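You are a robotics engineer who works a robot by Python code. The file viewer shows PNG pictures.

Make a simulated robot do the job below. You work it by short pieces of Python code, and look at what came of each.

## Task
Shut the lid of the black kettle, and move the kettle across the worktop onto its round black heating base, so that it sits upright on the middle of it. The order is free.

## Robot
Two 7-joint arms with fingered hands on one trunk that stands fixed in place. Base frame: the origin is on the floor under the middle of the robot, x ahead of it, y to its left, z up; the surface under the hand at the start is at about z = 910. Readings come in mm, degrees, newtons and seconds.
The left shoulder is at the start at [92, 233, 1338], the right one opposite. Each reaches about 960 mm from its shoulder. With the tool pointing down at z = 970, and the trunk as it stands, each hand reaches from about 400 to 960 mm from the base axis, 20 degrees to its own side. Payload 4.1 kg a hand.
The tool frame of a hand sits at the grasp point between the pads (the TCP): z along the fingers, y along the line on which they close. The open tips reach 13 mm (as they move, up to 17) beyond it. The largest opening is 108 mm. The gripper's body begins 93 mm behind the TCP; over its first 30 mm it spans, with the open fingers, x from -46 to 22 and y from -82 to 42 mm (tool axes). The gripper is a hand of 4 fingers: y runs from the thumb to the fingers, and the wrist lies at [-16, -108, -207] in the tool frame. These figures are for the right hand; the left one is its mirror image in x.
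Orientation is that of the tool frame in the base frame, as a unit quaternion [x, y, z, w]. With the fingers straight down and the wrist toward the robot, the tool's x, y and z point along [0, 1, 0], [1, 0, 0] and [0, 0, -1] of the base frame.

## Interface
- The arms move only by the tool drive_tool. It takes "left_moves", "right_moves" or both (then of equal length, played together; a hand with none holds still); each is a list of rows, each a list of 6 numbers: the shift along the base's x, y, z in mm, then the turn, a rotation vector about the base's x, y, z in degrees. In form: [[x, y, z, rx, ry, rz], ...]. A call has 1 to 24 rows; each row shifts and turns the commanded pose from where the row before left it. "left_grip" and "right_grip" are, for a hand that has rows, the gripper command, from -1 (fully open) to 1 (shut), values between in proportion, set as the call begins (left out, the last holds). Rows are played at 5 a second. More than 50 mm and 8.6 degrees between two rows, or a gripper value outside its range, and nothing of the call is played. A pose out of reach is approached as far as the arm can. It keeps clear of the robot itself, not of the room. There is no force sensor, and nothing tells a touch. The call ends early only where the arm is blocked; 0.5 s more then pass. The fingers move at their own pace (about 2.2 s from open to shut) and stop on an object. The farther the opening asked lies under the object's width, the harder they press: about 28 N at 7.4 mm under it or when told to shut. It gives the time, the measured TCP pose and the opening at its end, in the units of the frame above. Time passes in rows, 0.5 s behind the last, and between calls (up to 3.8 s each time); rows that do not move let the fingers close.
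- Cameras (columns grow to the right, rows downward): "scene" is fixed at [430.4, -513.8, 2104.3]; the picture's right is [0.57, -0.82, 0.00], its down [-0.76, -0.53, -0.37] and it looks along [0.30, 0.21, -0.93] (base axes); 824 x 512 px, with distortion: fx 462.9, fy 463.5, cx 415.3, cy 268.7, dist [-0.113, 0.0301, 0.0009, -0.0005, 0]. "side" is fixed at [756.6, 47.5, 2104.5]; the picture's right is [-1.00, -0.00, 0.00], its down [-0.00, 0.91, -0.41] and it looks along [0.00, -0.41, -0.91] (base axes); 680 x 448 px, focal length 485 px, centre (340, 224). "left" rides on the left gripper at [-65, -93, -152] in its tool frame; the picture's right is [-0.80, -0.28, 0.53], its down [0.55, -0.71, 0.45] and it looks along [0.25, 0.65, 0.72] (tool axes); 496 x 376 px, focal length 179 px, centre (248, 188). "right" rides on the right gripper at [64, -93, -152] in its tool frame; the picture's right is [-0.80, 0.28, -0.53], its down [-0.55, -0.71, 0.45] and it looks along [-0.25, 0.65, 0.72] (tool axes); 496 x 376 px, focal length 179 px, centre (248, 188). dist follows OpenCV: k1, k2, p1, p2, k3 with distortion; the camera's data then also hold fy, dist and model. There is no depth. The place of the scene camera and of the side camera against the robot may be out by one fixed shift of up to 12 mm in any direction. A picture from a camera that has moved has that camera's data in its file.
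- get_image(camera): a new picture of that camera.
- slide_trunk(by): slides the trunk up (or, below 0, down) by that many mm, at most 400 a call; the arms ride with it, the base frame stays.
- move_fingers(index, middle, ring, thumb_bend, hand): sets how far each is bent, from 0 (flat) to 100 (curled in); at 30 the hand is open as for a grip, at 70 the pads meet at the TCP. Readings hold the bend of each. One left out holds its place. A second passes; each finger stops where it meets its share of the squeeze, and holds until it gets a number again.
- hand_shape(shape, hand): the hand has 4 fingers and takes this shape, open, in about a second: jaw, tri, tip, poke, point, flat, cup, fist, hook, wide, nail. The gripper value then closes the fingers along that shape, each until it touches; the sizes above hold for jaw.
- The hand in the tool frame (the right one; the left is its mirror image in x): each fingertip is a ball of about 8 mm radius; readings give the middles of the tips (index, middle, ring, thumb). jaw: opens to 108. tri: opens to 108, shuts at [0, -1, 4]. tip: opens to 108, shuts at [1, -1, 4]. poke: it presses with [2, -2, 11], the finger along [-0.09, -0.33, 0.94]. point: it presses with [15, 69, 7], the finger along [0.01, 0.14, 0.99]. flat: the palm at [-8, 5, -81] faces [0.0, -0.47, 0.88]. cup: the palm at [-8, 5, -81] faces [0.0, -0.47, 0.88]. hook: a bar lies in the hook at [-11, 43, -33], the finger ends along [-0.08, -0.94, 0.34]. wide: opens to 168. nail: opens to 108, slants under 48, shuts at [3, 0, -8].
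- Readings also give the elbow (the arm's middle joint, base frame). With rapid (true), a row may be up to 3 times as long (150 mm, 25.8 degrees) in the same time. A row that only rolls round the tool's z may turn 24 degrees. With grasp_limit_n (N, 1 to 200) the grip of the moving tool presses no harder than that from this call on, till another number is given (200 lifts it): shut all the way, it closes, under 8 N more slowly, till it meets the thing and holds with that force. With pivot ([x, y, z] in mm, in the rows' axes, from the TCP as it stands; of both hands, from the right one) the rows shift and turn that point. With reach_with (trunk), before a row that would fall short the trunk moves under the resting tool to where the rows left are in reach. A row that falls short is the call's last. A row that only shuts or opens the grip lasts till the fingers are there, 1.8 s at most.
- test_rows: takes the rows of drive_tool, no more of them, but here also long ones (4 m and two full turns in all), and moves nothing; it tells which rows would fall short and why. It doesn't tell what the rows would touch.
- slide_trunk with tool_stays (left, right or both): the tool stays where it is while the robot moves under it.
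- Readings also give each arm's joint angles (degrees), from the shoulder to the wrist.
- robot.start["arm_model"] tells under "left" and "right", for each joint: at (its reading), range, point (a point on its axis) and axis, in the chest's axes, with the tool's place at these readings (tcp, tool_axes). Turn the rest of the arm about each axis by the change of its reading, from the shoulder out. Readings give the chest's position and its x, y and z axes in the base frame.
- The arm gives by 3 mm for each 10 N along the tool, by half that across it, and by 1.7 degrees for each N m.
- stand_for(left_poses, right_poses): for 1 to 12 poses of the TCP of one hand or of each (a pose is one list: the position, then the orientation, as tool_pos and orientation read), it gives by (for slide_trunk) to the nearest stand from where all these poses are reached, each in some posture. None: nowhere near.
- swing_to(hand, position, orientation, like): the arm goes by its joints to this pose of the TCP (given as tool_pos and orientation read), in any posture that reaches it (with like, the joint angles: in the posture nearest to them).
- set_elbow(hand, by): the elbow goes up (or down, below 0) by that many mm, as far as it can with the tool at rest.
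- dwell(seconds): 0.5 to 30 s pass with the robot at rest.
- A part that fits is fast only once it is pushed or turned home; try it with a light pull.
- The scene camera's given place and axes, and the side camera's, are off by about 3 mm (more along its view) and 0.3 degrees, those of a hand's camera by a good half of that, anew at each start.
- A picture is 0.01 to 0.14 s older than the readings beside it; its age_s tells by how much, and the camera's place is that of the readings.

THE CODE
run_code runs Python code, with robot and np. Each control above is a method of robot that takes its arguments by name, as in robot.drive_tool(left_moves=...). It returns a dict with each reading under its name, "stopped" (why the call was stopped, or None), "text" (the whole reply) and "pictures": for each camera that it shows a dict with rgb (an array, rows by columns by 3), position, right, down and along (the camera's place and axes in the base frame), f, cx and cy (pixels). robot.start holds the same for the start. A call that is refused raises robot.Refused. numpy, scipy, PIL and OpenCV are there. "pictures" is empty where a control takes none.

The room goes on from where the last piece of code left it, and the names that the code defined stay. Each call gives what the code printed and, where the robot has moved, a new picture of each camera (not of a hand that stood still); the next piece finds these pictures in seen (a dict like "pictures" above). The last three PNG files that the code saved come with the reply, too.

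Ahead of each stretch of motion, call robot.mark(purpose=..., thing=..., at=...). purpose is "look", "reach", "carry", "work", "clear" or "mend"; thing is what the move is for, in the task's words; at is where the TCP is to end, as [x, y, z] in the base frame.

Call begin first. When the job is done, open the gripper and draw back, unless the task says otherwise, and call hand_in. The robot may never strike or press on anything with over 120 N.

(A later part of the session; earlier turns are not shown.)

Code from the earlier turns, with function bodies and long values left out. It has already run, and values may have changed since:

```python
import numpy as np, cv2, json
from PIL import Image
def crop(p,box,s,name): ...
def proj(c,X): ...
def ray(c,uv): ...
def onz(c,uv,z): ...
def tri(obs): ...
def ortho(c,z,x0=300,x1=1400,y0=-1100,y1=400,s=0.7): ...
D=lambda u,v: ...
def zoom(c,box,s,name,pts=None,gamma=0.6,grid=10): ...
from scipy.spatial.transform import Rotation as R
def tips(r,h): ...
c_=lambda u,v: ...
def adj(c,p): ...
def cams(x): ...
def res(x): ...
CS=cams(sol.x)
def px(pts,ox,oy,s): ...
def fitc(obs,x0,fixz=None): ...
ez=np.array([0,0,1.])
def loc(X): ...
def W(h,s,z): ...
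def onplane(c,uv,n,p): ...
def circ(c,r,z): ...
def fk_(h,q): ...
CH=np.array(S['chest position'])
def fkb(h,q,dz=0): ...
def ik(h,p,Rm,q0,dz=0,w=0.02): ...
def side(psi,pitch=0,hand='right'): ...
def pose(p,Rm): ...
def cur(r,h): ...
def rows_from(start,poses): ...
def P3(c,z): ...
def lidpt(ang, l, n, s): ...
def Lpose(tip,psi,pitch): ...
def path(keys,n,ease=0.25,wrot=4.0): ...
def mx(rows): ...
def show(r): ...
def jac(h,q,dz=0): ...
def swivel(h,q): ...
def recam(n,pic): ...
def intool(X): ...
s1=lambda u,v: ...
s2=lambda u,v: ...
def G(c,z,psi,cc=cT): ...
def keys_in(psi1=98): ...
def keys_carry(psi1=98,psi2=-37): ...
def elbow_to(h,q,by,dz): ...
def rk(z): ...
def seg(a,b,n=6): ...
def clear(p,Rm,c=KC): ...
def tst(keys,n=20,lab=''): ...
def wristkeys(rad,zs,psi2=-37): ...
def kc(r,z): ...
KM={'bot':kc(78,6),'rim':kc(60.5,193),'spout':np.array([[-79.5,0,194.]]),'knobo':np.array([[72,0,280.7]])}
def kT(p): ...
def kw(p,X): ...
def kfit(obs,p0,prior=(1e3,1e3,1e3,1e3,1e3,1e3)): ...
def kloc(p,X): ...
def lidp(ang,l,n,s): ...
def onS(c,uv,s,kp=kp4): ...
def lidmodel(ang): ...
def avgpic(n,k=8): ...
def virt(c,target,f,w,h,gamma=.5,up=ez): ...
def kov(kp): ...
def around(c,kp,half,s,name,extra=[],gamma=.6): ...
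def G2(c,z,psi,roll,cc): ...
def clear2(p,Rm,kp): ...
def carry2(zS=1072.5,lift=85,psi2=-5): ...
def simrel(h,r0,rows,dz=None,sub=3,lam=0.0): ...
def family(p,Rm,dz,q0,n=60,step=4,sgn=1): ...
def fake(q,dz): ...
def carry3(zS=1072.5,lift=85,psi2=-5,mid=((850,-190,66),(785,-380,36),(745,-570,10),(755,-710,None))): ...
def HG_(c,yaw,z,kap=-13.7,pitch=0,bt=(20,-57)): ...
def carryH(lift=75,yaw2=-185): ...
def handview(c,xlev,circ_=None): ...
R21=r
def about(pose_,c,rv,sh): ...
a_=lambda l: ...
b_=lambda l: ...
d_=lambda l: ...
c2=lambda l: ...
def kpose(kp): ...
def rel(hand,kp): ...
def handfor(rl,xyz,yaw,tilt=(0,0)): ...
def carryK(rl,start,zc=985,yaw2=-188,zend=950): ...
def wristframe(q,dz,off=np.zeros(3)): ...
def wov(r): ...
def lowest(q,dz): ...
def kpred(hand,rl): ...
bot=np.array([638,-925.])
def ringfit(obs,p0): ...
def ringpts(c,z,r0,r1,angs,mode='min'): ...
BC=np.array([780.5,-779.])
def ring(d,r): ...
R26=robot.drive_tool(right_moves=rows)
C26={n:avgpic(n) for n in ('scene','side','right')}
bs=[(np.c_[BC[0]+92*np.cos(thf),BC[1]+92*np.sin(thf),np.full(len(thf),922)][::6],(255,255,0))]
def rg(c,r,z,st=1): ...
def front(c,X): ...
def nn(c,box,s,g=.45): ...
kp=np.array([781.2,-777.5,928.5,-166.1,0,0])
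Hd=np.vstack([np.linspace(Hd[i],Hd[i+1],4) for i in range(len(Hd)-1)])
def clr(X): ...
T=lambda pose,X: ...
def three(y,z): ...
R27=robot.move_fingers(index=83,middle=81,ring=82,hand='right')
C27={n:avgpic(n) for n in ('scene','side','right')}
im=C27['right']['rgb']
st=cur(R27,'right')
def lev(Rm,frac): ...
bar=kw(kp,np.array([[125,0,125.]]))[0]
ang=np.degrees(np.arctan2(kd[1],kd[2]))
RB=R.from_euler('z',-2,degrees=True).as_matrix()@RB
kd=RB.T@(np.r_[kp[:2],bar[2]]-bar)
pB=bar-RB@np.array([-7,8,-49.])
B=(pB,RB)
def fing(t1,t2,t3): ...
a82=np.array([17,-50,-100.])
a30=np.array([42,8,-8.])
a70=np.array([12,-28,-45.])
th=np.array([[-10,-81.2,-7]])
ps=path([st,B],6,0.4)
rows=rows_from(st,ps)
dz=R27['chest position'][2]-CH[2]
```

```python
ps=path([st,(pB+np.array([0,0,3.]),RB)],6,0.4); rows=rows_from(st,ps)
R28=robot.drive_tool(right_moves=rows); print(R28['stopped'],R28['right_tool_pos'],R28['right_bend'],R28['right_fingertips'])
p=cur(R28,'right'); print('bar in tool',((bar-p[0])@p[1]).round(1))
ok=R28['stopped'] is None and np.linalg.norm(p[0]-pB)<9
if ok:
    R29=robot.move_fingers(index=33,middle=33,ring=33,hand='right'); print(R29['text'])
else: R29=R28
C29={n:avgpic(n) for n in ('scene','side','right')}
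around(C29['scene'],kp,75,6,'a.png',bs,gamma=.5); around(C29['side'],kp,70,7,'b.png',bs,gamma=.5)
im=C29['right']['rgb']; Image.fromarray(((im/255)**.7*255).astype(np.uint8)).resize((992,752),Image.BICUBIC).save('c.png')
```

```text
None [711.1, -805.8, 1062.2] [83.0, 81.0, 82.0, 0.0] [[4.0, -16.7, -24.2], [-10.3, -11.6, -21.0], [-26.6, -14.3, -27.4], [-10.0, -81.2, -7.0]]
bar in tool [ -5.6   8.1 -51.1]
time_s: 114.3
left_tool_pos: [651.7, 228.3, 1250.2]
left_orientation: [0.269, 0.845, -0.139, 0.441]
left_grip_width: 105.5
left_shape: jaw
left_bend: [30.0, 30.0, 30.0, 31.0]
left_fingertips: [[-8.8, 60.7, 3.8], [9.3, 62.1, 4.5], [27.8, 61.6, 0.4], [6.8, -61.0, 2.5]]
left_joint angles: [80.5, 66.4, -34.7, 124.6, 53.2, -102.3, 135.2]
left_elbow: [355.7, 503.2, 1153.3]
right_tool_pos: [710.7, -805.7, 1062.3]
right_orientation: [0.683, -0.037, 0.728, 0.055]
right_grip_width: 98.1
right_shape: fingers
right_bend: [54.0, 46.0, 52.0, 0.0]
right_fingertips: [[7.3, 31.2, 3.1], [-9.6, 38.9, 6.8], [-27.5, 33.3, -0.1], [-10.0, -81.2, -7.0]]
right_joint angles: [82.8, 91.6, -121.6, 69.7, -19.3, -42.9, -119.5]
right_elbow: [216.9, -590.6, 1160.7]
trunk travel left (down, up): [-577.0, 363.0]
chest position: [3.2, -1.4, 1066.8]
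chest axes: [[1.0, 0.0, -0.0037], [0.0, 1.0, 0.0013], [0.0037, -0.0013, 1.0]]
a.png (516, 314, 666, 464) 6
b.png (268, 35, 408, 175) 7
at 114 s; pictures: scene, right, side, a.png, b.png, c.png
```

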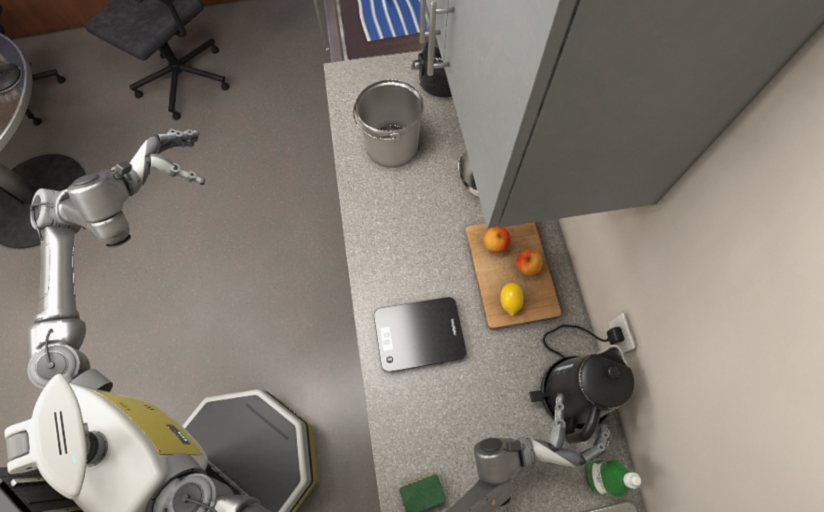

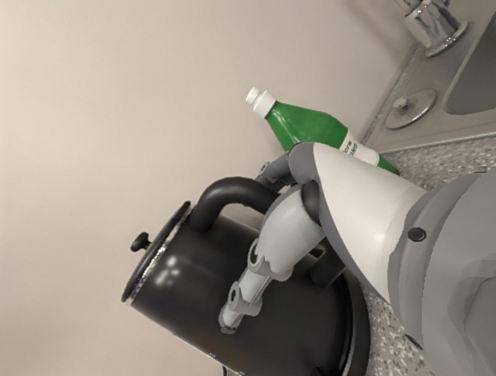

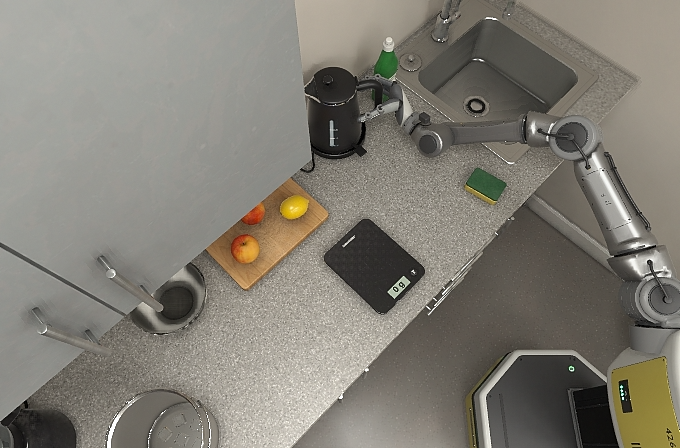

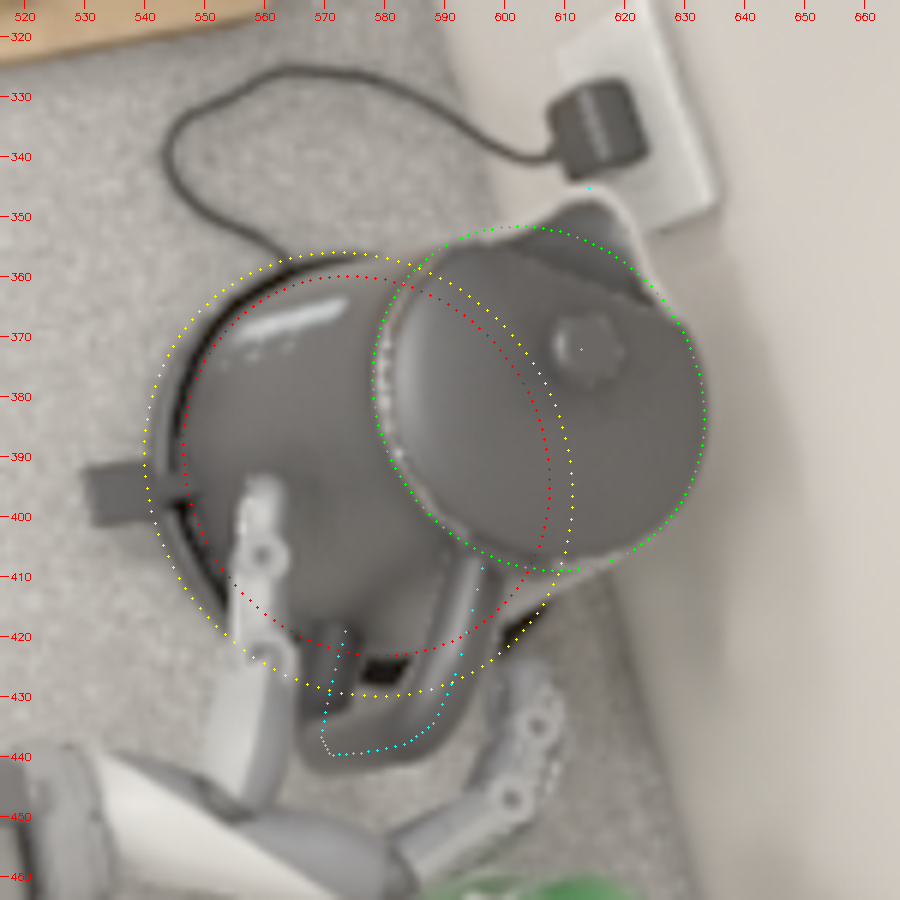

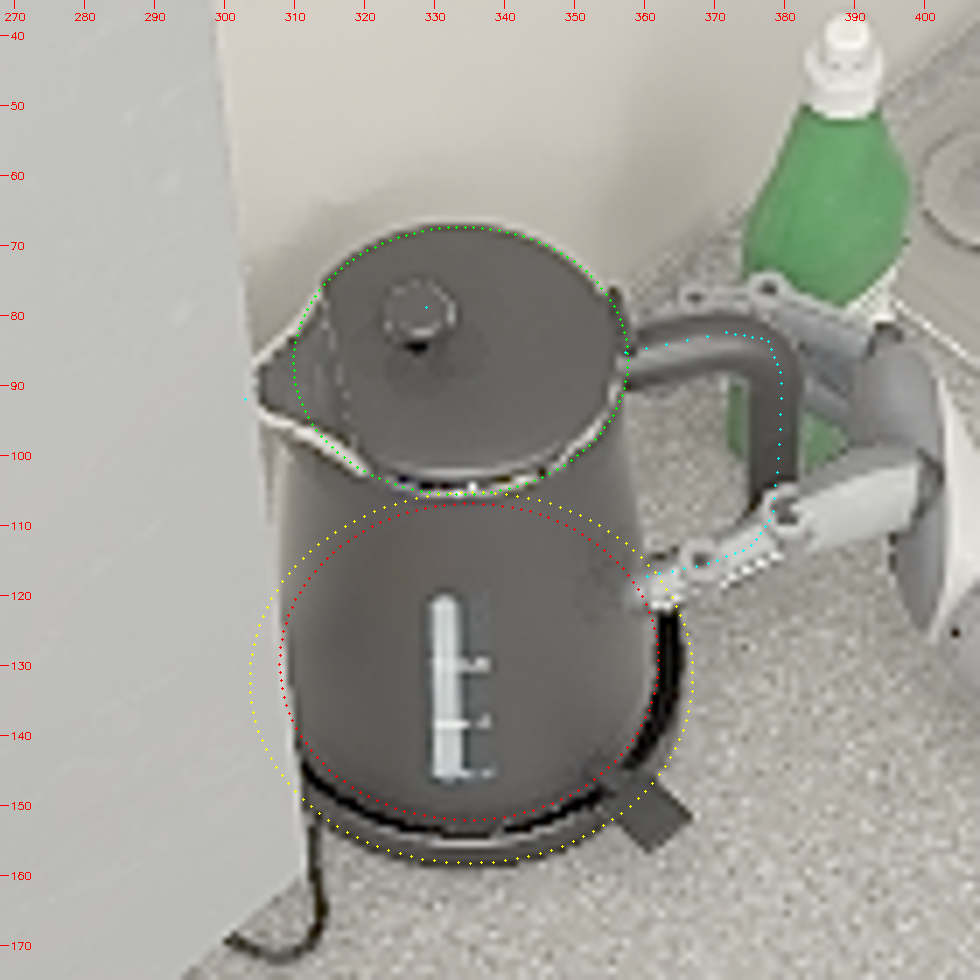

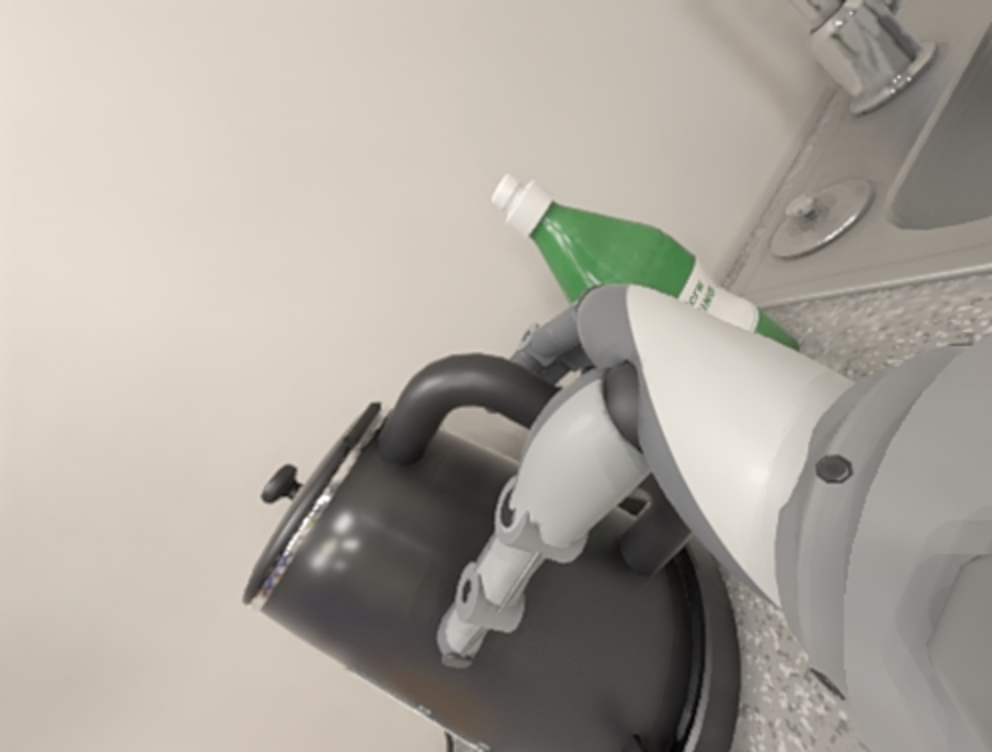

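```python
st=cur(R29,'right'); p0,R0=st
Rz=lambda a: R.from_euler('z',a,degrees=True).as_matrix()
keys=[st,(p0+np.array([-70,0,8]),R0),(p0+np.array([-130,25,45]),Rz(2)@R0),(np.array([540,-690,1190.]),Rz(5)@R0)]
ps=path(keys,14,0.3); rows=rows_from(st,ps); print(mx(rows))
a33=a30+(a70-a30)*3/40; a50=a30+(a70-a30)*.45
thl=np.linspace([-10,-81,-7],[-10,-50,-90],8)
sim=simrel('right',R29,rows)
for p,(q_,el) in zip(ps,sim): print(p[0].round(),[round(float(a.min()-9),1) for a in clr(T(p,fing(*a33)[0]))],[round(float(a.min()-9),1) for a in clr(T(p,fing(*a50)[0]))][1],[round(float(a.min()-10),1) for a in clr(T(p,thl))][:2],q_.round(),el.round(),round(lowest(q_,dz)))
print(robot.test_rows(right_moves=rows)['text'])
```

```text
(np.float64(26.9), np.float64(0.7))
[ 706. -806. 1062.] [39.3, 21.7, 19.5] 18.3 [11.7, 48.4] [  83.   92. -122.   71.  -20.  -43. -120.] [ 213. -589. 1162.] 950
[ 691. -806. 1063.] [49.2, 32.1, 16.5] 24.2 [23.5, 51.5] [  83.   95. -122.   73.  -21.  -44. -120.] [ 199. -593. 1166.] 950
[ 671. -806. 1065.] [64.9, 36.6, 12.5] 18.7 [41.7, 56.2] [  84.   98. -122.   77.  -22.  -45. -120.] [ 179. -597. 1171.] 952
[ 648. -806. 1069.] [84.0, 38.0, 13.2] 17.5 [63.1, 61.3] [  84.  101. -122.   81.  -23.  -46. -121.] [ 156. -600. 1176.] 955
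[ 625. -804. 1075.] [102.7, 44.9, 17.1] 25.7 [86.2, 69.3] [  85.  105. -121.   85.  -25.  -45. -122.] [ 130. -603. 1180.] 960
[ 603. -795. 1088.] [119.7, 53.9, 31.9] 38.7 [112.0, 87.1] [  86.  110. -121.   89.  -26.  -45. -124.] [ 102. -604. 1184.] 970
[ 585. -784. 1103.] [133.2, 64.8, 50.1] 53.8 [135.1, 107.9] [  88.  114. -119.   94.  -26.  -44. -128.] [  76. -603. 1186.] 982
[ 573. -773. 1117.] [142.2, 73.6, 66.2] 65.9 [152.8, 126.7] [  89.  117. -118.   98.  -25.  -44. -132.] [  56. -601. 1187.] 993
[ 562. -758. 1132.] [150.8, 84.4, 83.8] 80.1 [170.7, 147.0] [  89.  119. -116.  102.  -23.  -44. -136.] [  38. -599. 1187.] 1005
[ 552. -742. 1147.] [158.8, 97.2, 102.8] 95.8 [188.8, 169.0] [  90.  122. -114.  106.  -20.  -44. -141.] [  23. -596. 1187.] 1017
[ 545. -723. 1163.] [165.7, 110.1, 121.9] 111.6 [205.9, 191.6] [  90.  124. -111.  110.  -17.  -45. -145.] [  11. -594. 1188.] 1029
[ 541. -706. 1177.] [170.6, 122.0, 138.1] 125.8 [219.6, 211.1] [  90.  125. -109.  114.  -14.  -47. -149.] [   4. -592. 1188.] 1041
[ 540. -694. 1187.] [173.2, 130.4, 148.9] 135.6 [228.3, 224.2] [  91.  125. -107.  116.  -11.  -48. -152.] [   1. -591. 1189.] 1049
[ 540. -690. 1190.] [174.0, 133.5, 152.8] 139.1 [231.2, 228.8] [  91.  126. -106.  117.  -11.  -48. -153.] [   1. -591. 1189.] 1052
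every row is in reach
right fingertips at the last pose, as now bent (base frame): [[541.0, -721.0, 1198.0], [545.0, -730.0, 1181.0], [540.0, -724.0, 1163.0], [537.0, -610.0, 1177.0]]
at 114 s; pictures: scene, side
```

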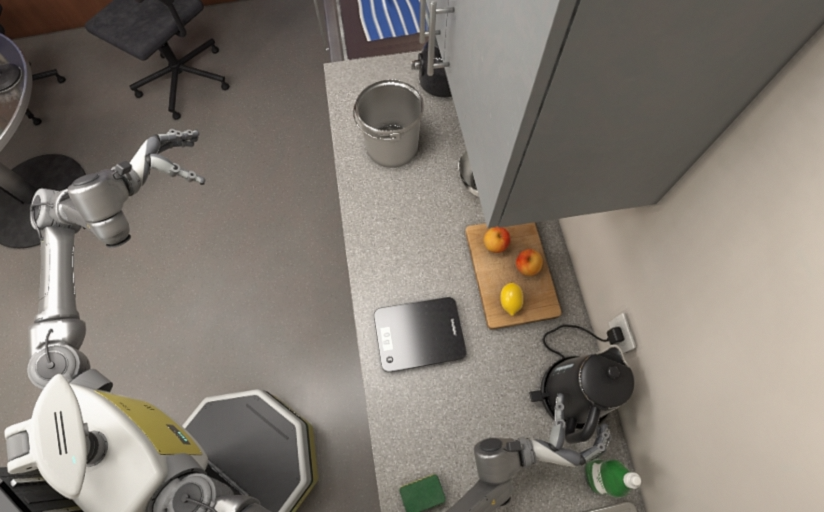

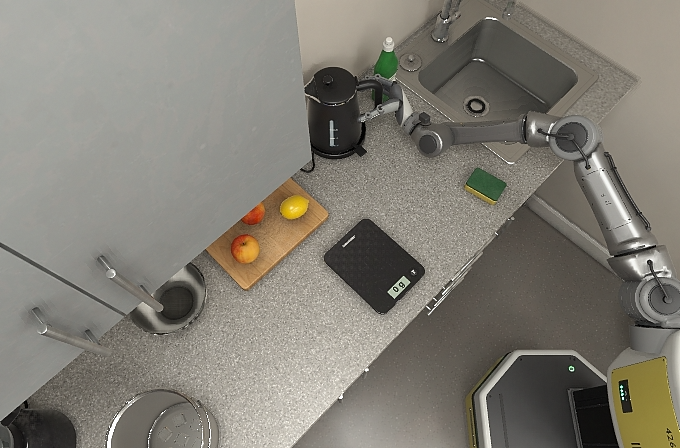

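```python
keys=[st,(p0+np.array([-65,10,8]),R0),(p0+np.array([-122,36,45]),R0),(np.array([555,-690,1175.]),R0)]
ps=path(keys,13,0.3); rows=rows_from(st,ps)
c33=np.array([[a.min()-9 for a in clr(T(p,fing(*a33)[0]))] for p in ps]).min(0); c50=np.array([[a.min()-9 for a in clr(T(p,fing(*a50)[0]))] for p in ps]).min(0); print(c33,c50)
assert c33.min()>15 and c50.min()>6
robot.mark(purpose='clear',thing='black kettle',at=[555,-690,1175])
R30=robot.drive_tool(right_moves=rows); print(R30['stopped']); print(R30['text'])
C30={n:avgpic(n) for n in ('scene','side','right')}
around(C30['scene'],kp,65,7,'a.png',bs,gamma=.5); around(C30['side'],kp,60,8,'b.png',bs,gamma=.5)
im=C30['right']['rgb']; Image.fromarray(((im/255)**.55*255).astype(np.uint8)).resize((1488,1128),Image.BICUBIC).save('c.png')
```

```text
[39.2 21.6 17.2] [21.1  8.2 27.2]
None
time_s: 117.4
left_tool_pos: [651.4, 228.6, 1251.5]
left_orientation: [0.269, 0.845, -0.139, 0.441]
left_grip_width: 105.5
left_shape: jaw
left_bend: [30.0, 30.0, 30.0, 31.0]
left_fingertips: [[-8.8, 60.7, 3.8], [9.3, 62.1, 4.5], [27.8, 61.6, 0.4], [6.8, -61.0, 2.5]]
left_joint angles: [80.2, 66.3, -34.9, 124.8, 52.9, -102.1, 135.4]
left_elbow: [357.2, 505.2, 1153.8]
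right_tool_pos: [555.5, -690.6, 1174.6]
right_orientation: [0.683, -0.037, 0.728, 0.055]
right_grip_width: 124.6
right_shape: fingers
right_bend: [32.0, 33.0, 33.0, 0.0]
right_fingertips: [[8.8, 57.7, 5.4], [-10.1, 58.3, 3.6], [-27.4, 58.5, -0.5], [-9.7, -80.4, -6.6]]
right_joint angles: [93.8, 120.9, -111.5, 117.0, -9.0, -57.8, -153.4]
right_elbow: [30.6, -599.2, 1190.3]
right joints allow a turn about the tool's z of: [230.0, -170.0]
trunk travel left (down, up): [-577.0, 363.0]
chest position: [3.4, -1.8, 1069.4]
chest axes: [[1.0, 0.0, -0.0029], [0.0001, 1.0, 0.0011], [0.0029, -0.0011, 1.0]]
a.png (526, 324, 656, 454) 7
b.png (278, 45, 398, 165) 8
at 117 s; pictures: scene, right, side, a.png, b.png, c.png
```

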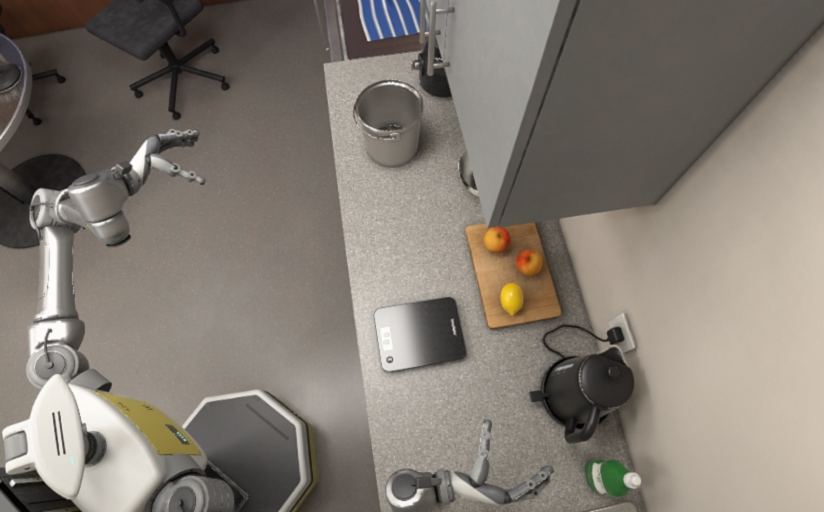

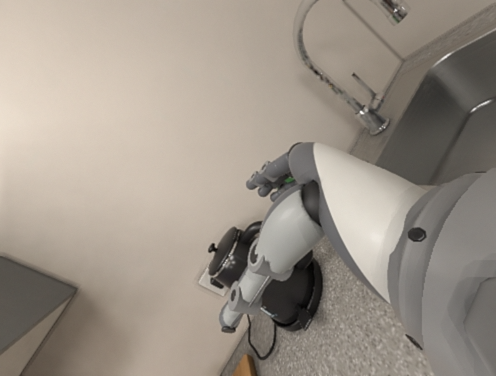

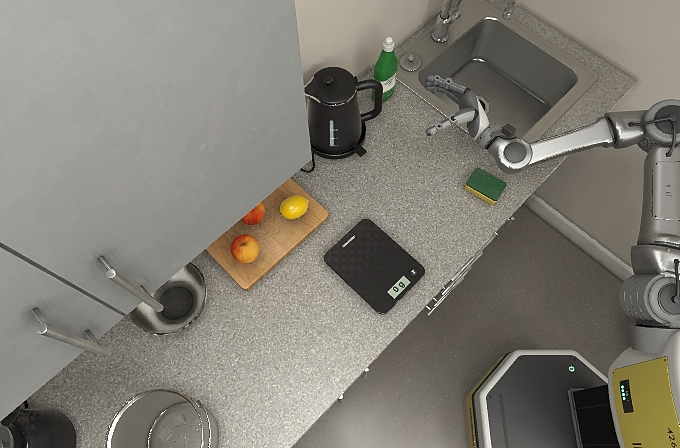

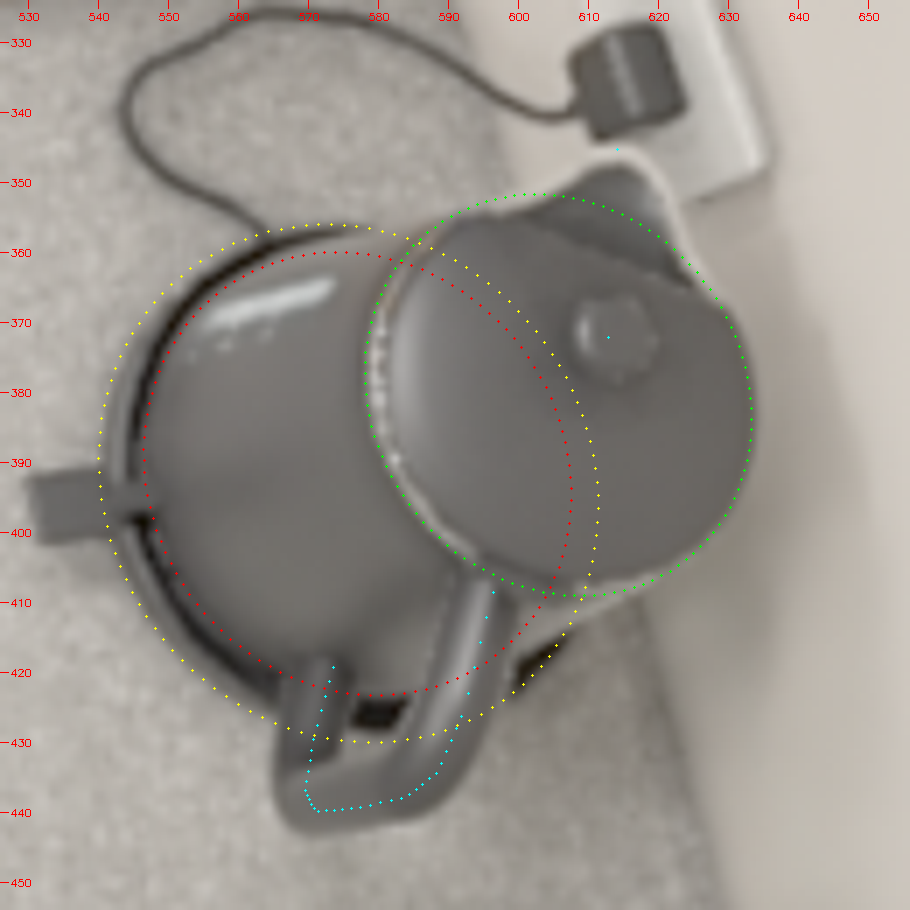

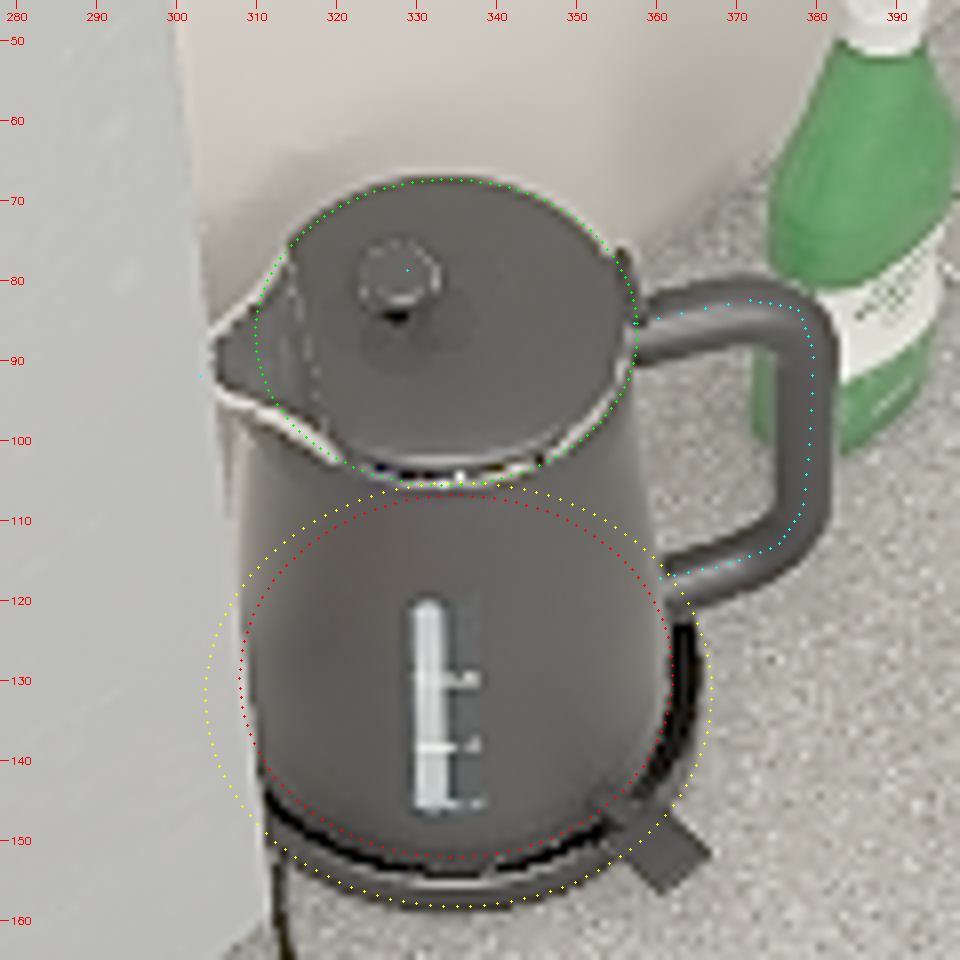

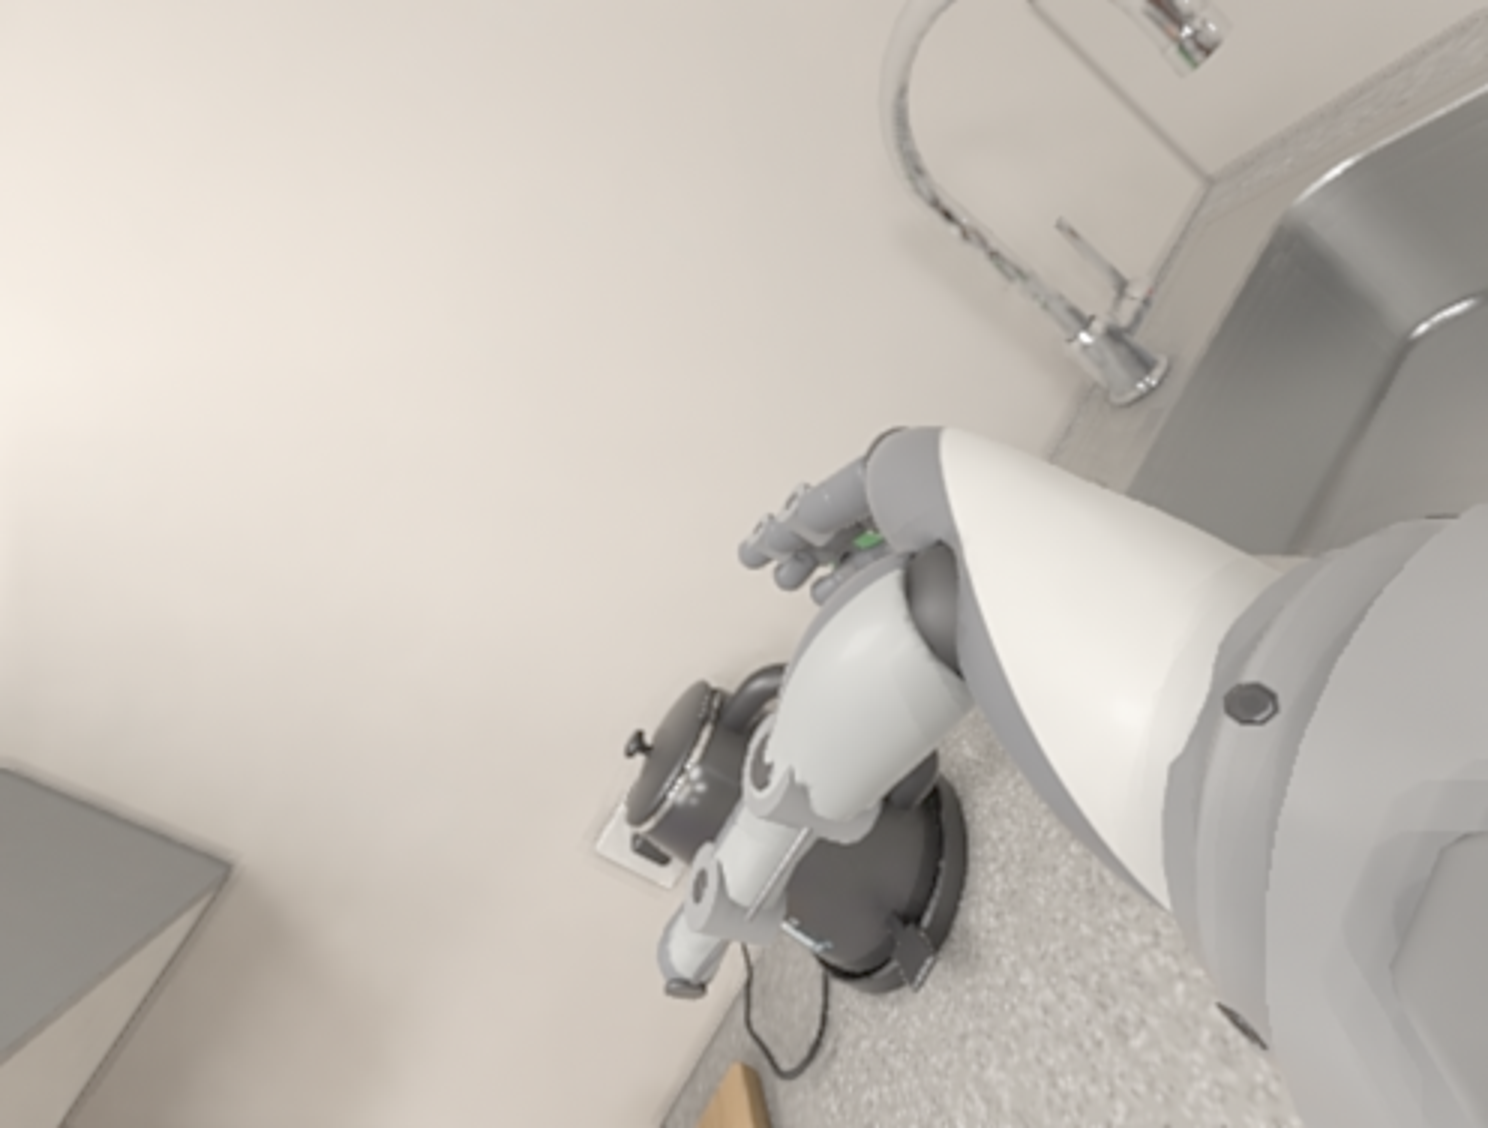

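```python
o=[]
for n,box in (('scene',(310,0,700,512)),('side',(0,0,680,448))):
    a=CS[n]['rgb'].astype(float); b=C30[n]['rgb'].astype(float); b2=b*a.mean()/b.mean()
    d=np.clip(np.abs(cv2.GaussianBlur(a-b2,(0,0),1)).max(2)*4,0,255)
    t=np.hstack([a[box[1]:box[3],box[0]:box[2]],b[box[1]:box[3],box[0]:box[2]],np.repeat(d[box[1]:box[3],box[0]:box[2],None],3,2)]).astype(np.uint8)
    Image.fromarray(t).save('a.png' if n=='scene' else 'b.png')
A=zoom(C29['right'],(110,185,230,320),7,None,gamma=.5,grid=0); B_=zoom(C29['right'],(290,241,410,376),7,None,gamma=.45,grid=0)
Image.fromarray(np.hstack([A,B_])).save('c.png')
sc,sd=C30['scene'],C30['side']
obs=[(sc,'knob',px([(615,336)],526,324,7)),(sd,'knob',px([(398,272)],278,45,8)),(sd,'spout',px([(206,368)],278,45,8)),(sc,'spout',px([(620,150)],526,324,7)),
 (sd,'rim',px([(440,174),(340,198),(540,195),(610,252),(640,326),(560,456),(440,486),(330,459)],278,45,8)),
 (sc,'rim',px([(365,387),(381,292),(433,229),(395,492),(465,569),(593,600),(693,564),(757,427),(741,327)],526,324,7)),
 (sd,'bot',px([(450,860),(360,847),(290,808),(560,832),(650,768),(670,676)],278,45,8)),
 (sc,'bot',px([(145,447),(158,367),(193,307),(253,262),(323,239),(153,527),(193,610),(250,668),(380,697)],526,324,7))]
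print(kfit(obs,kp),BC)
```

```text
(array([ 781.4, -775.5,  929.1, -166.6,    0.7,   -0.2]), np.float64(0.6694319036022894)) [ 780.5 -779. ]
at 117 s; pictures: a.png, c.png
```

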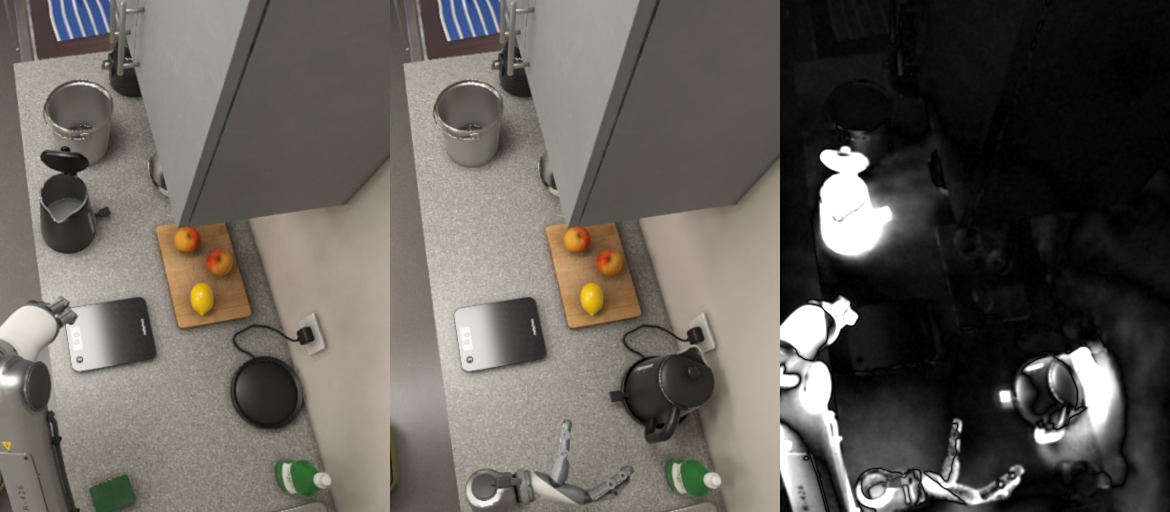

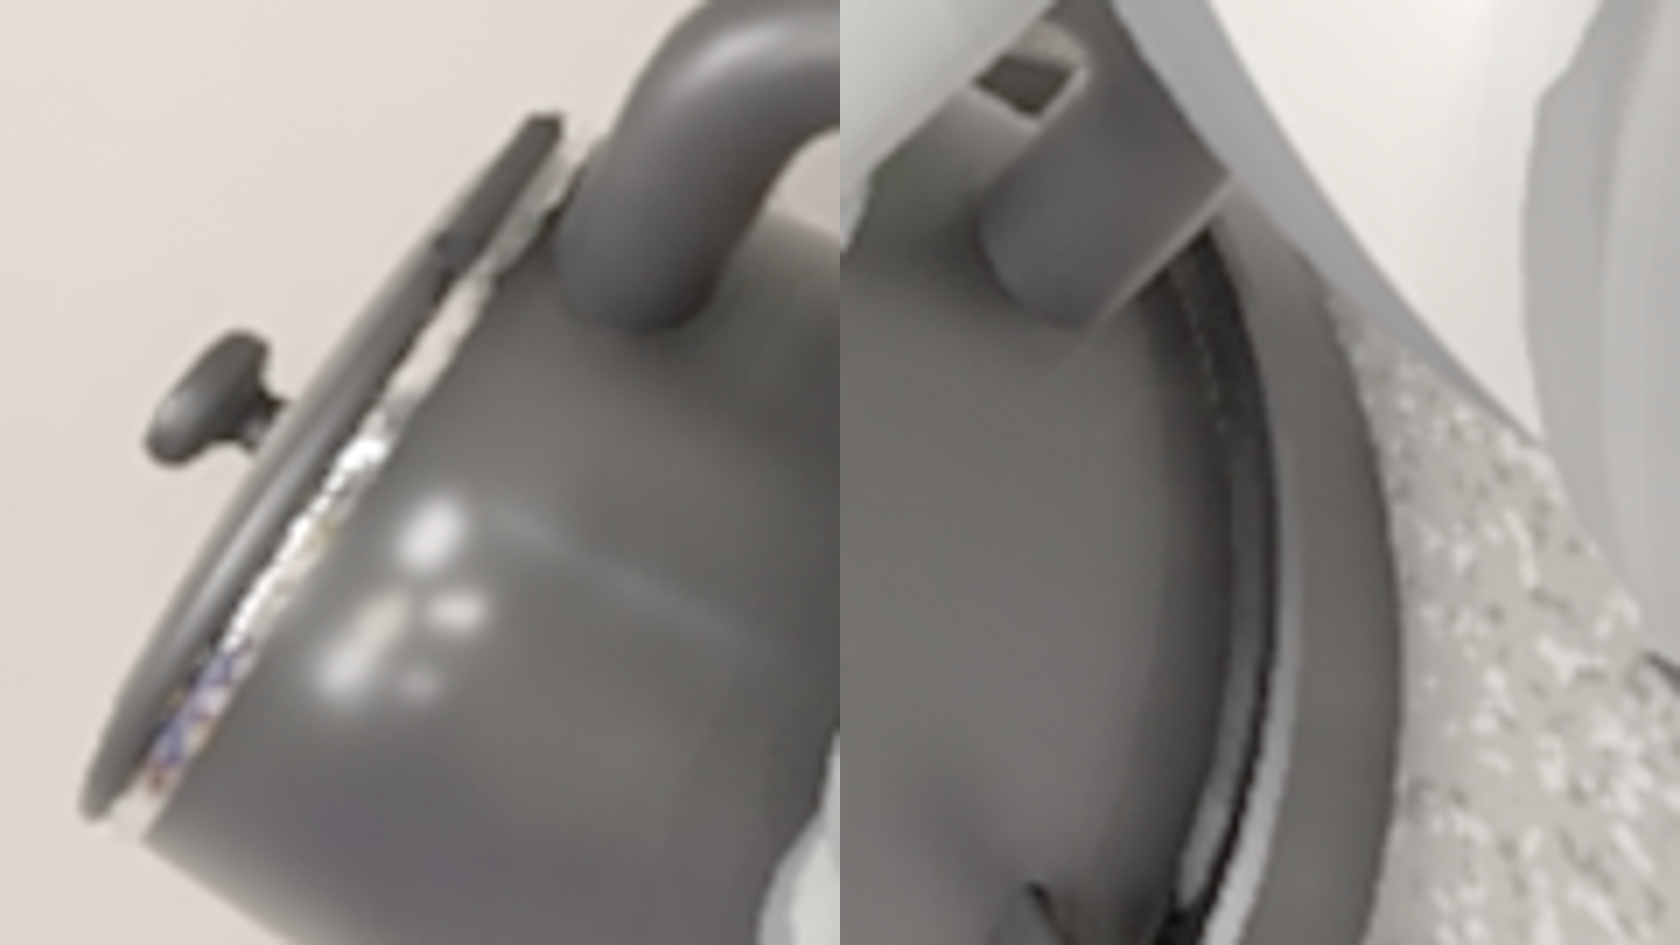

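Request:
hand_in()

```text
Handed in.
```

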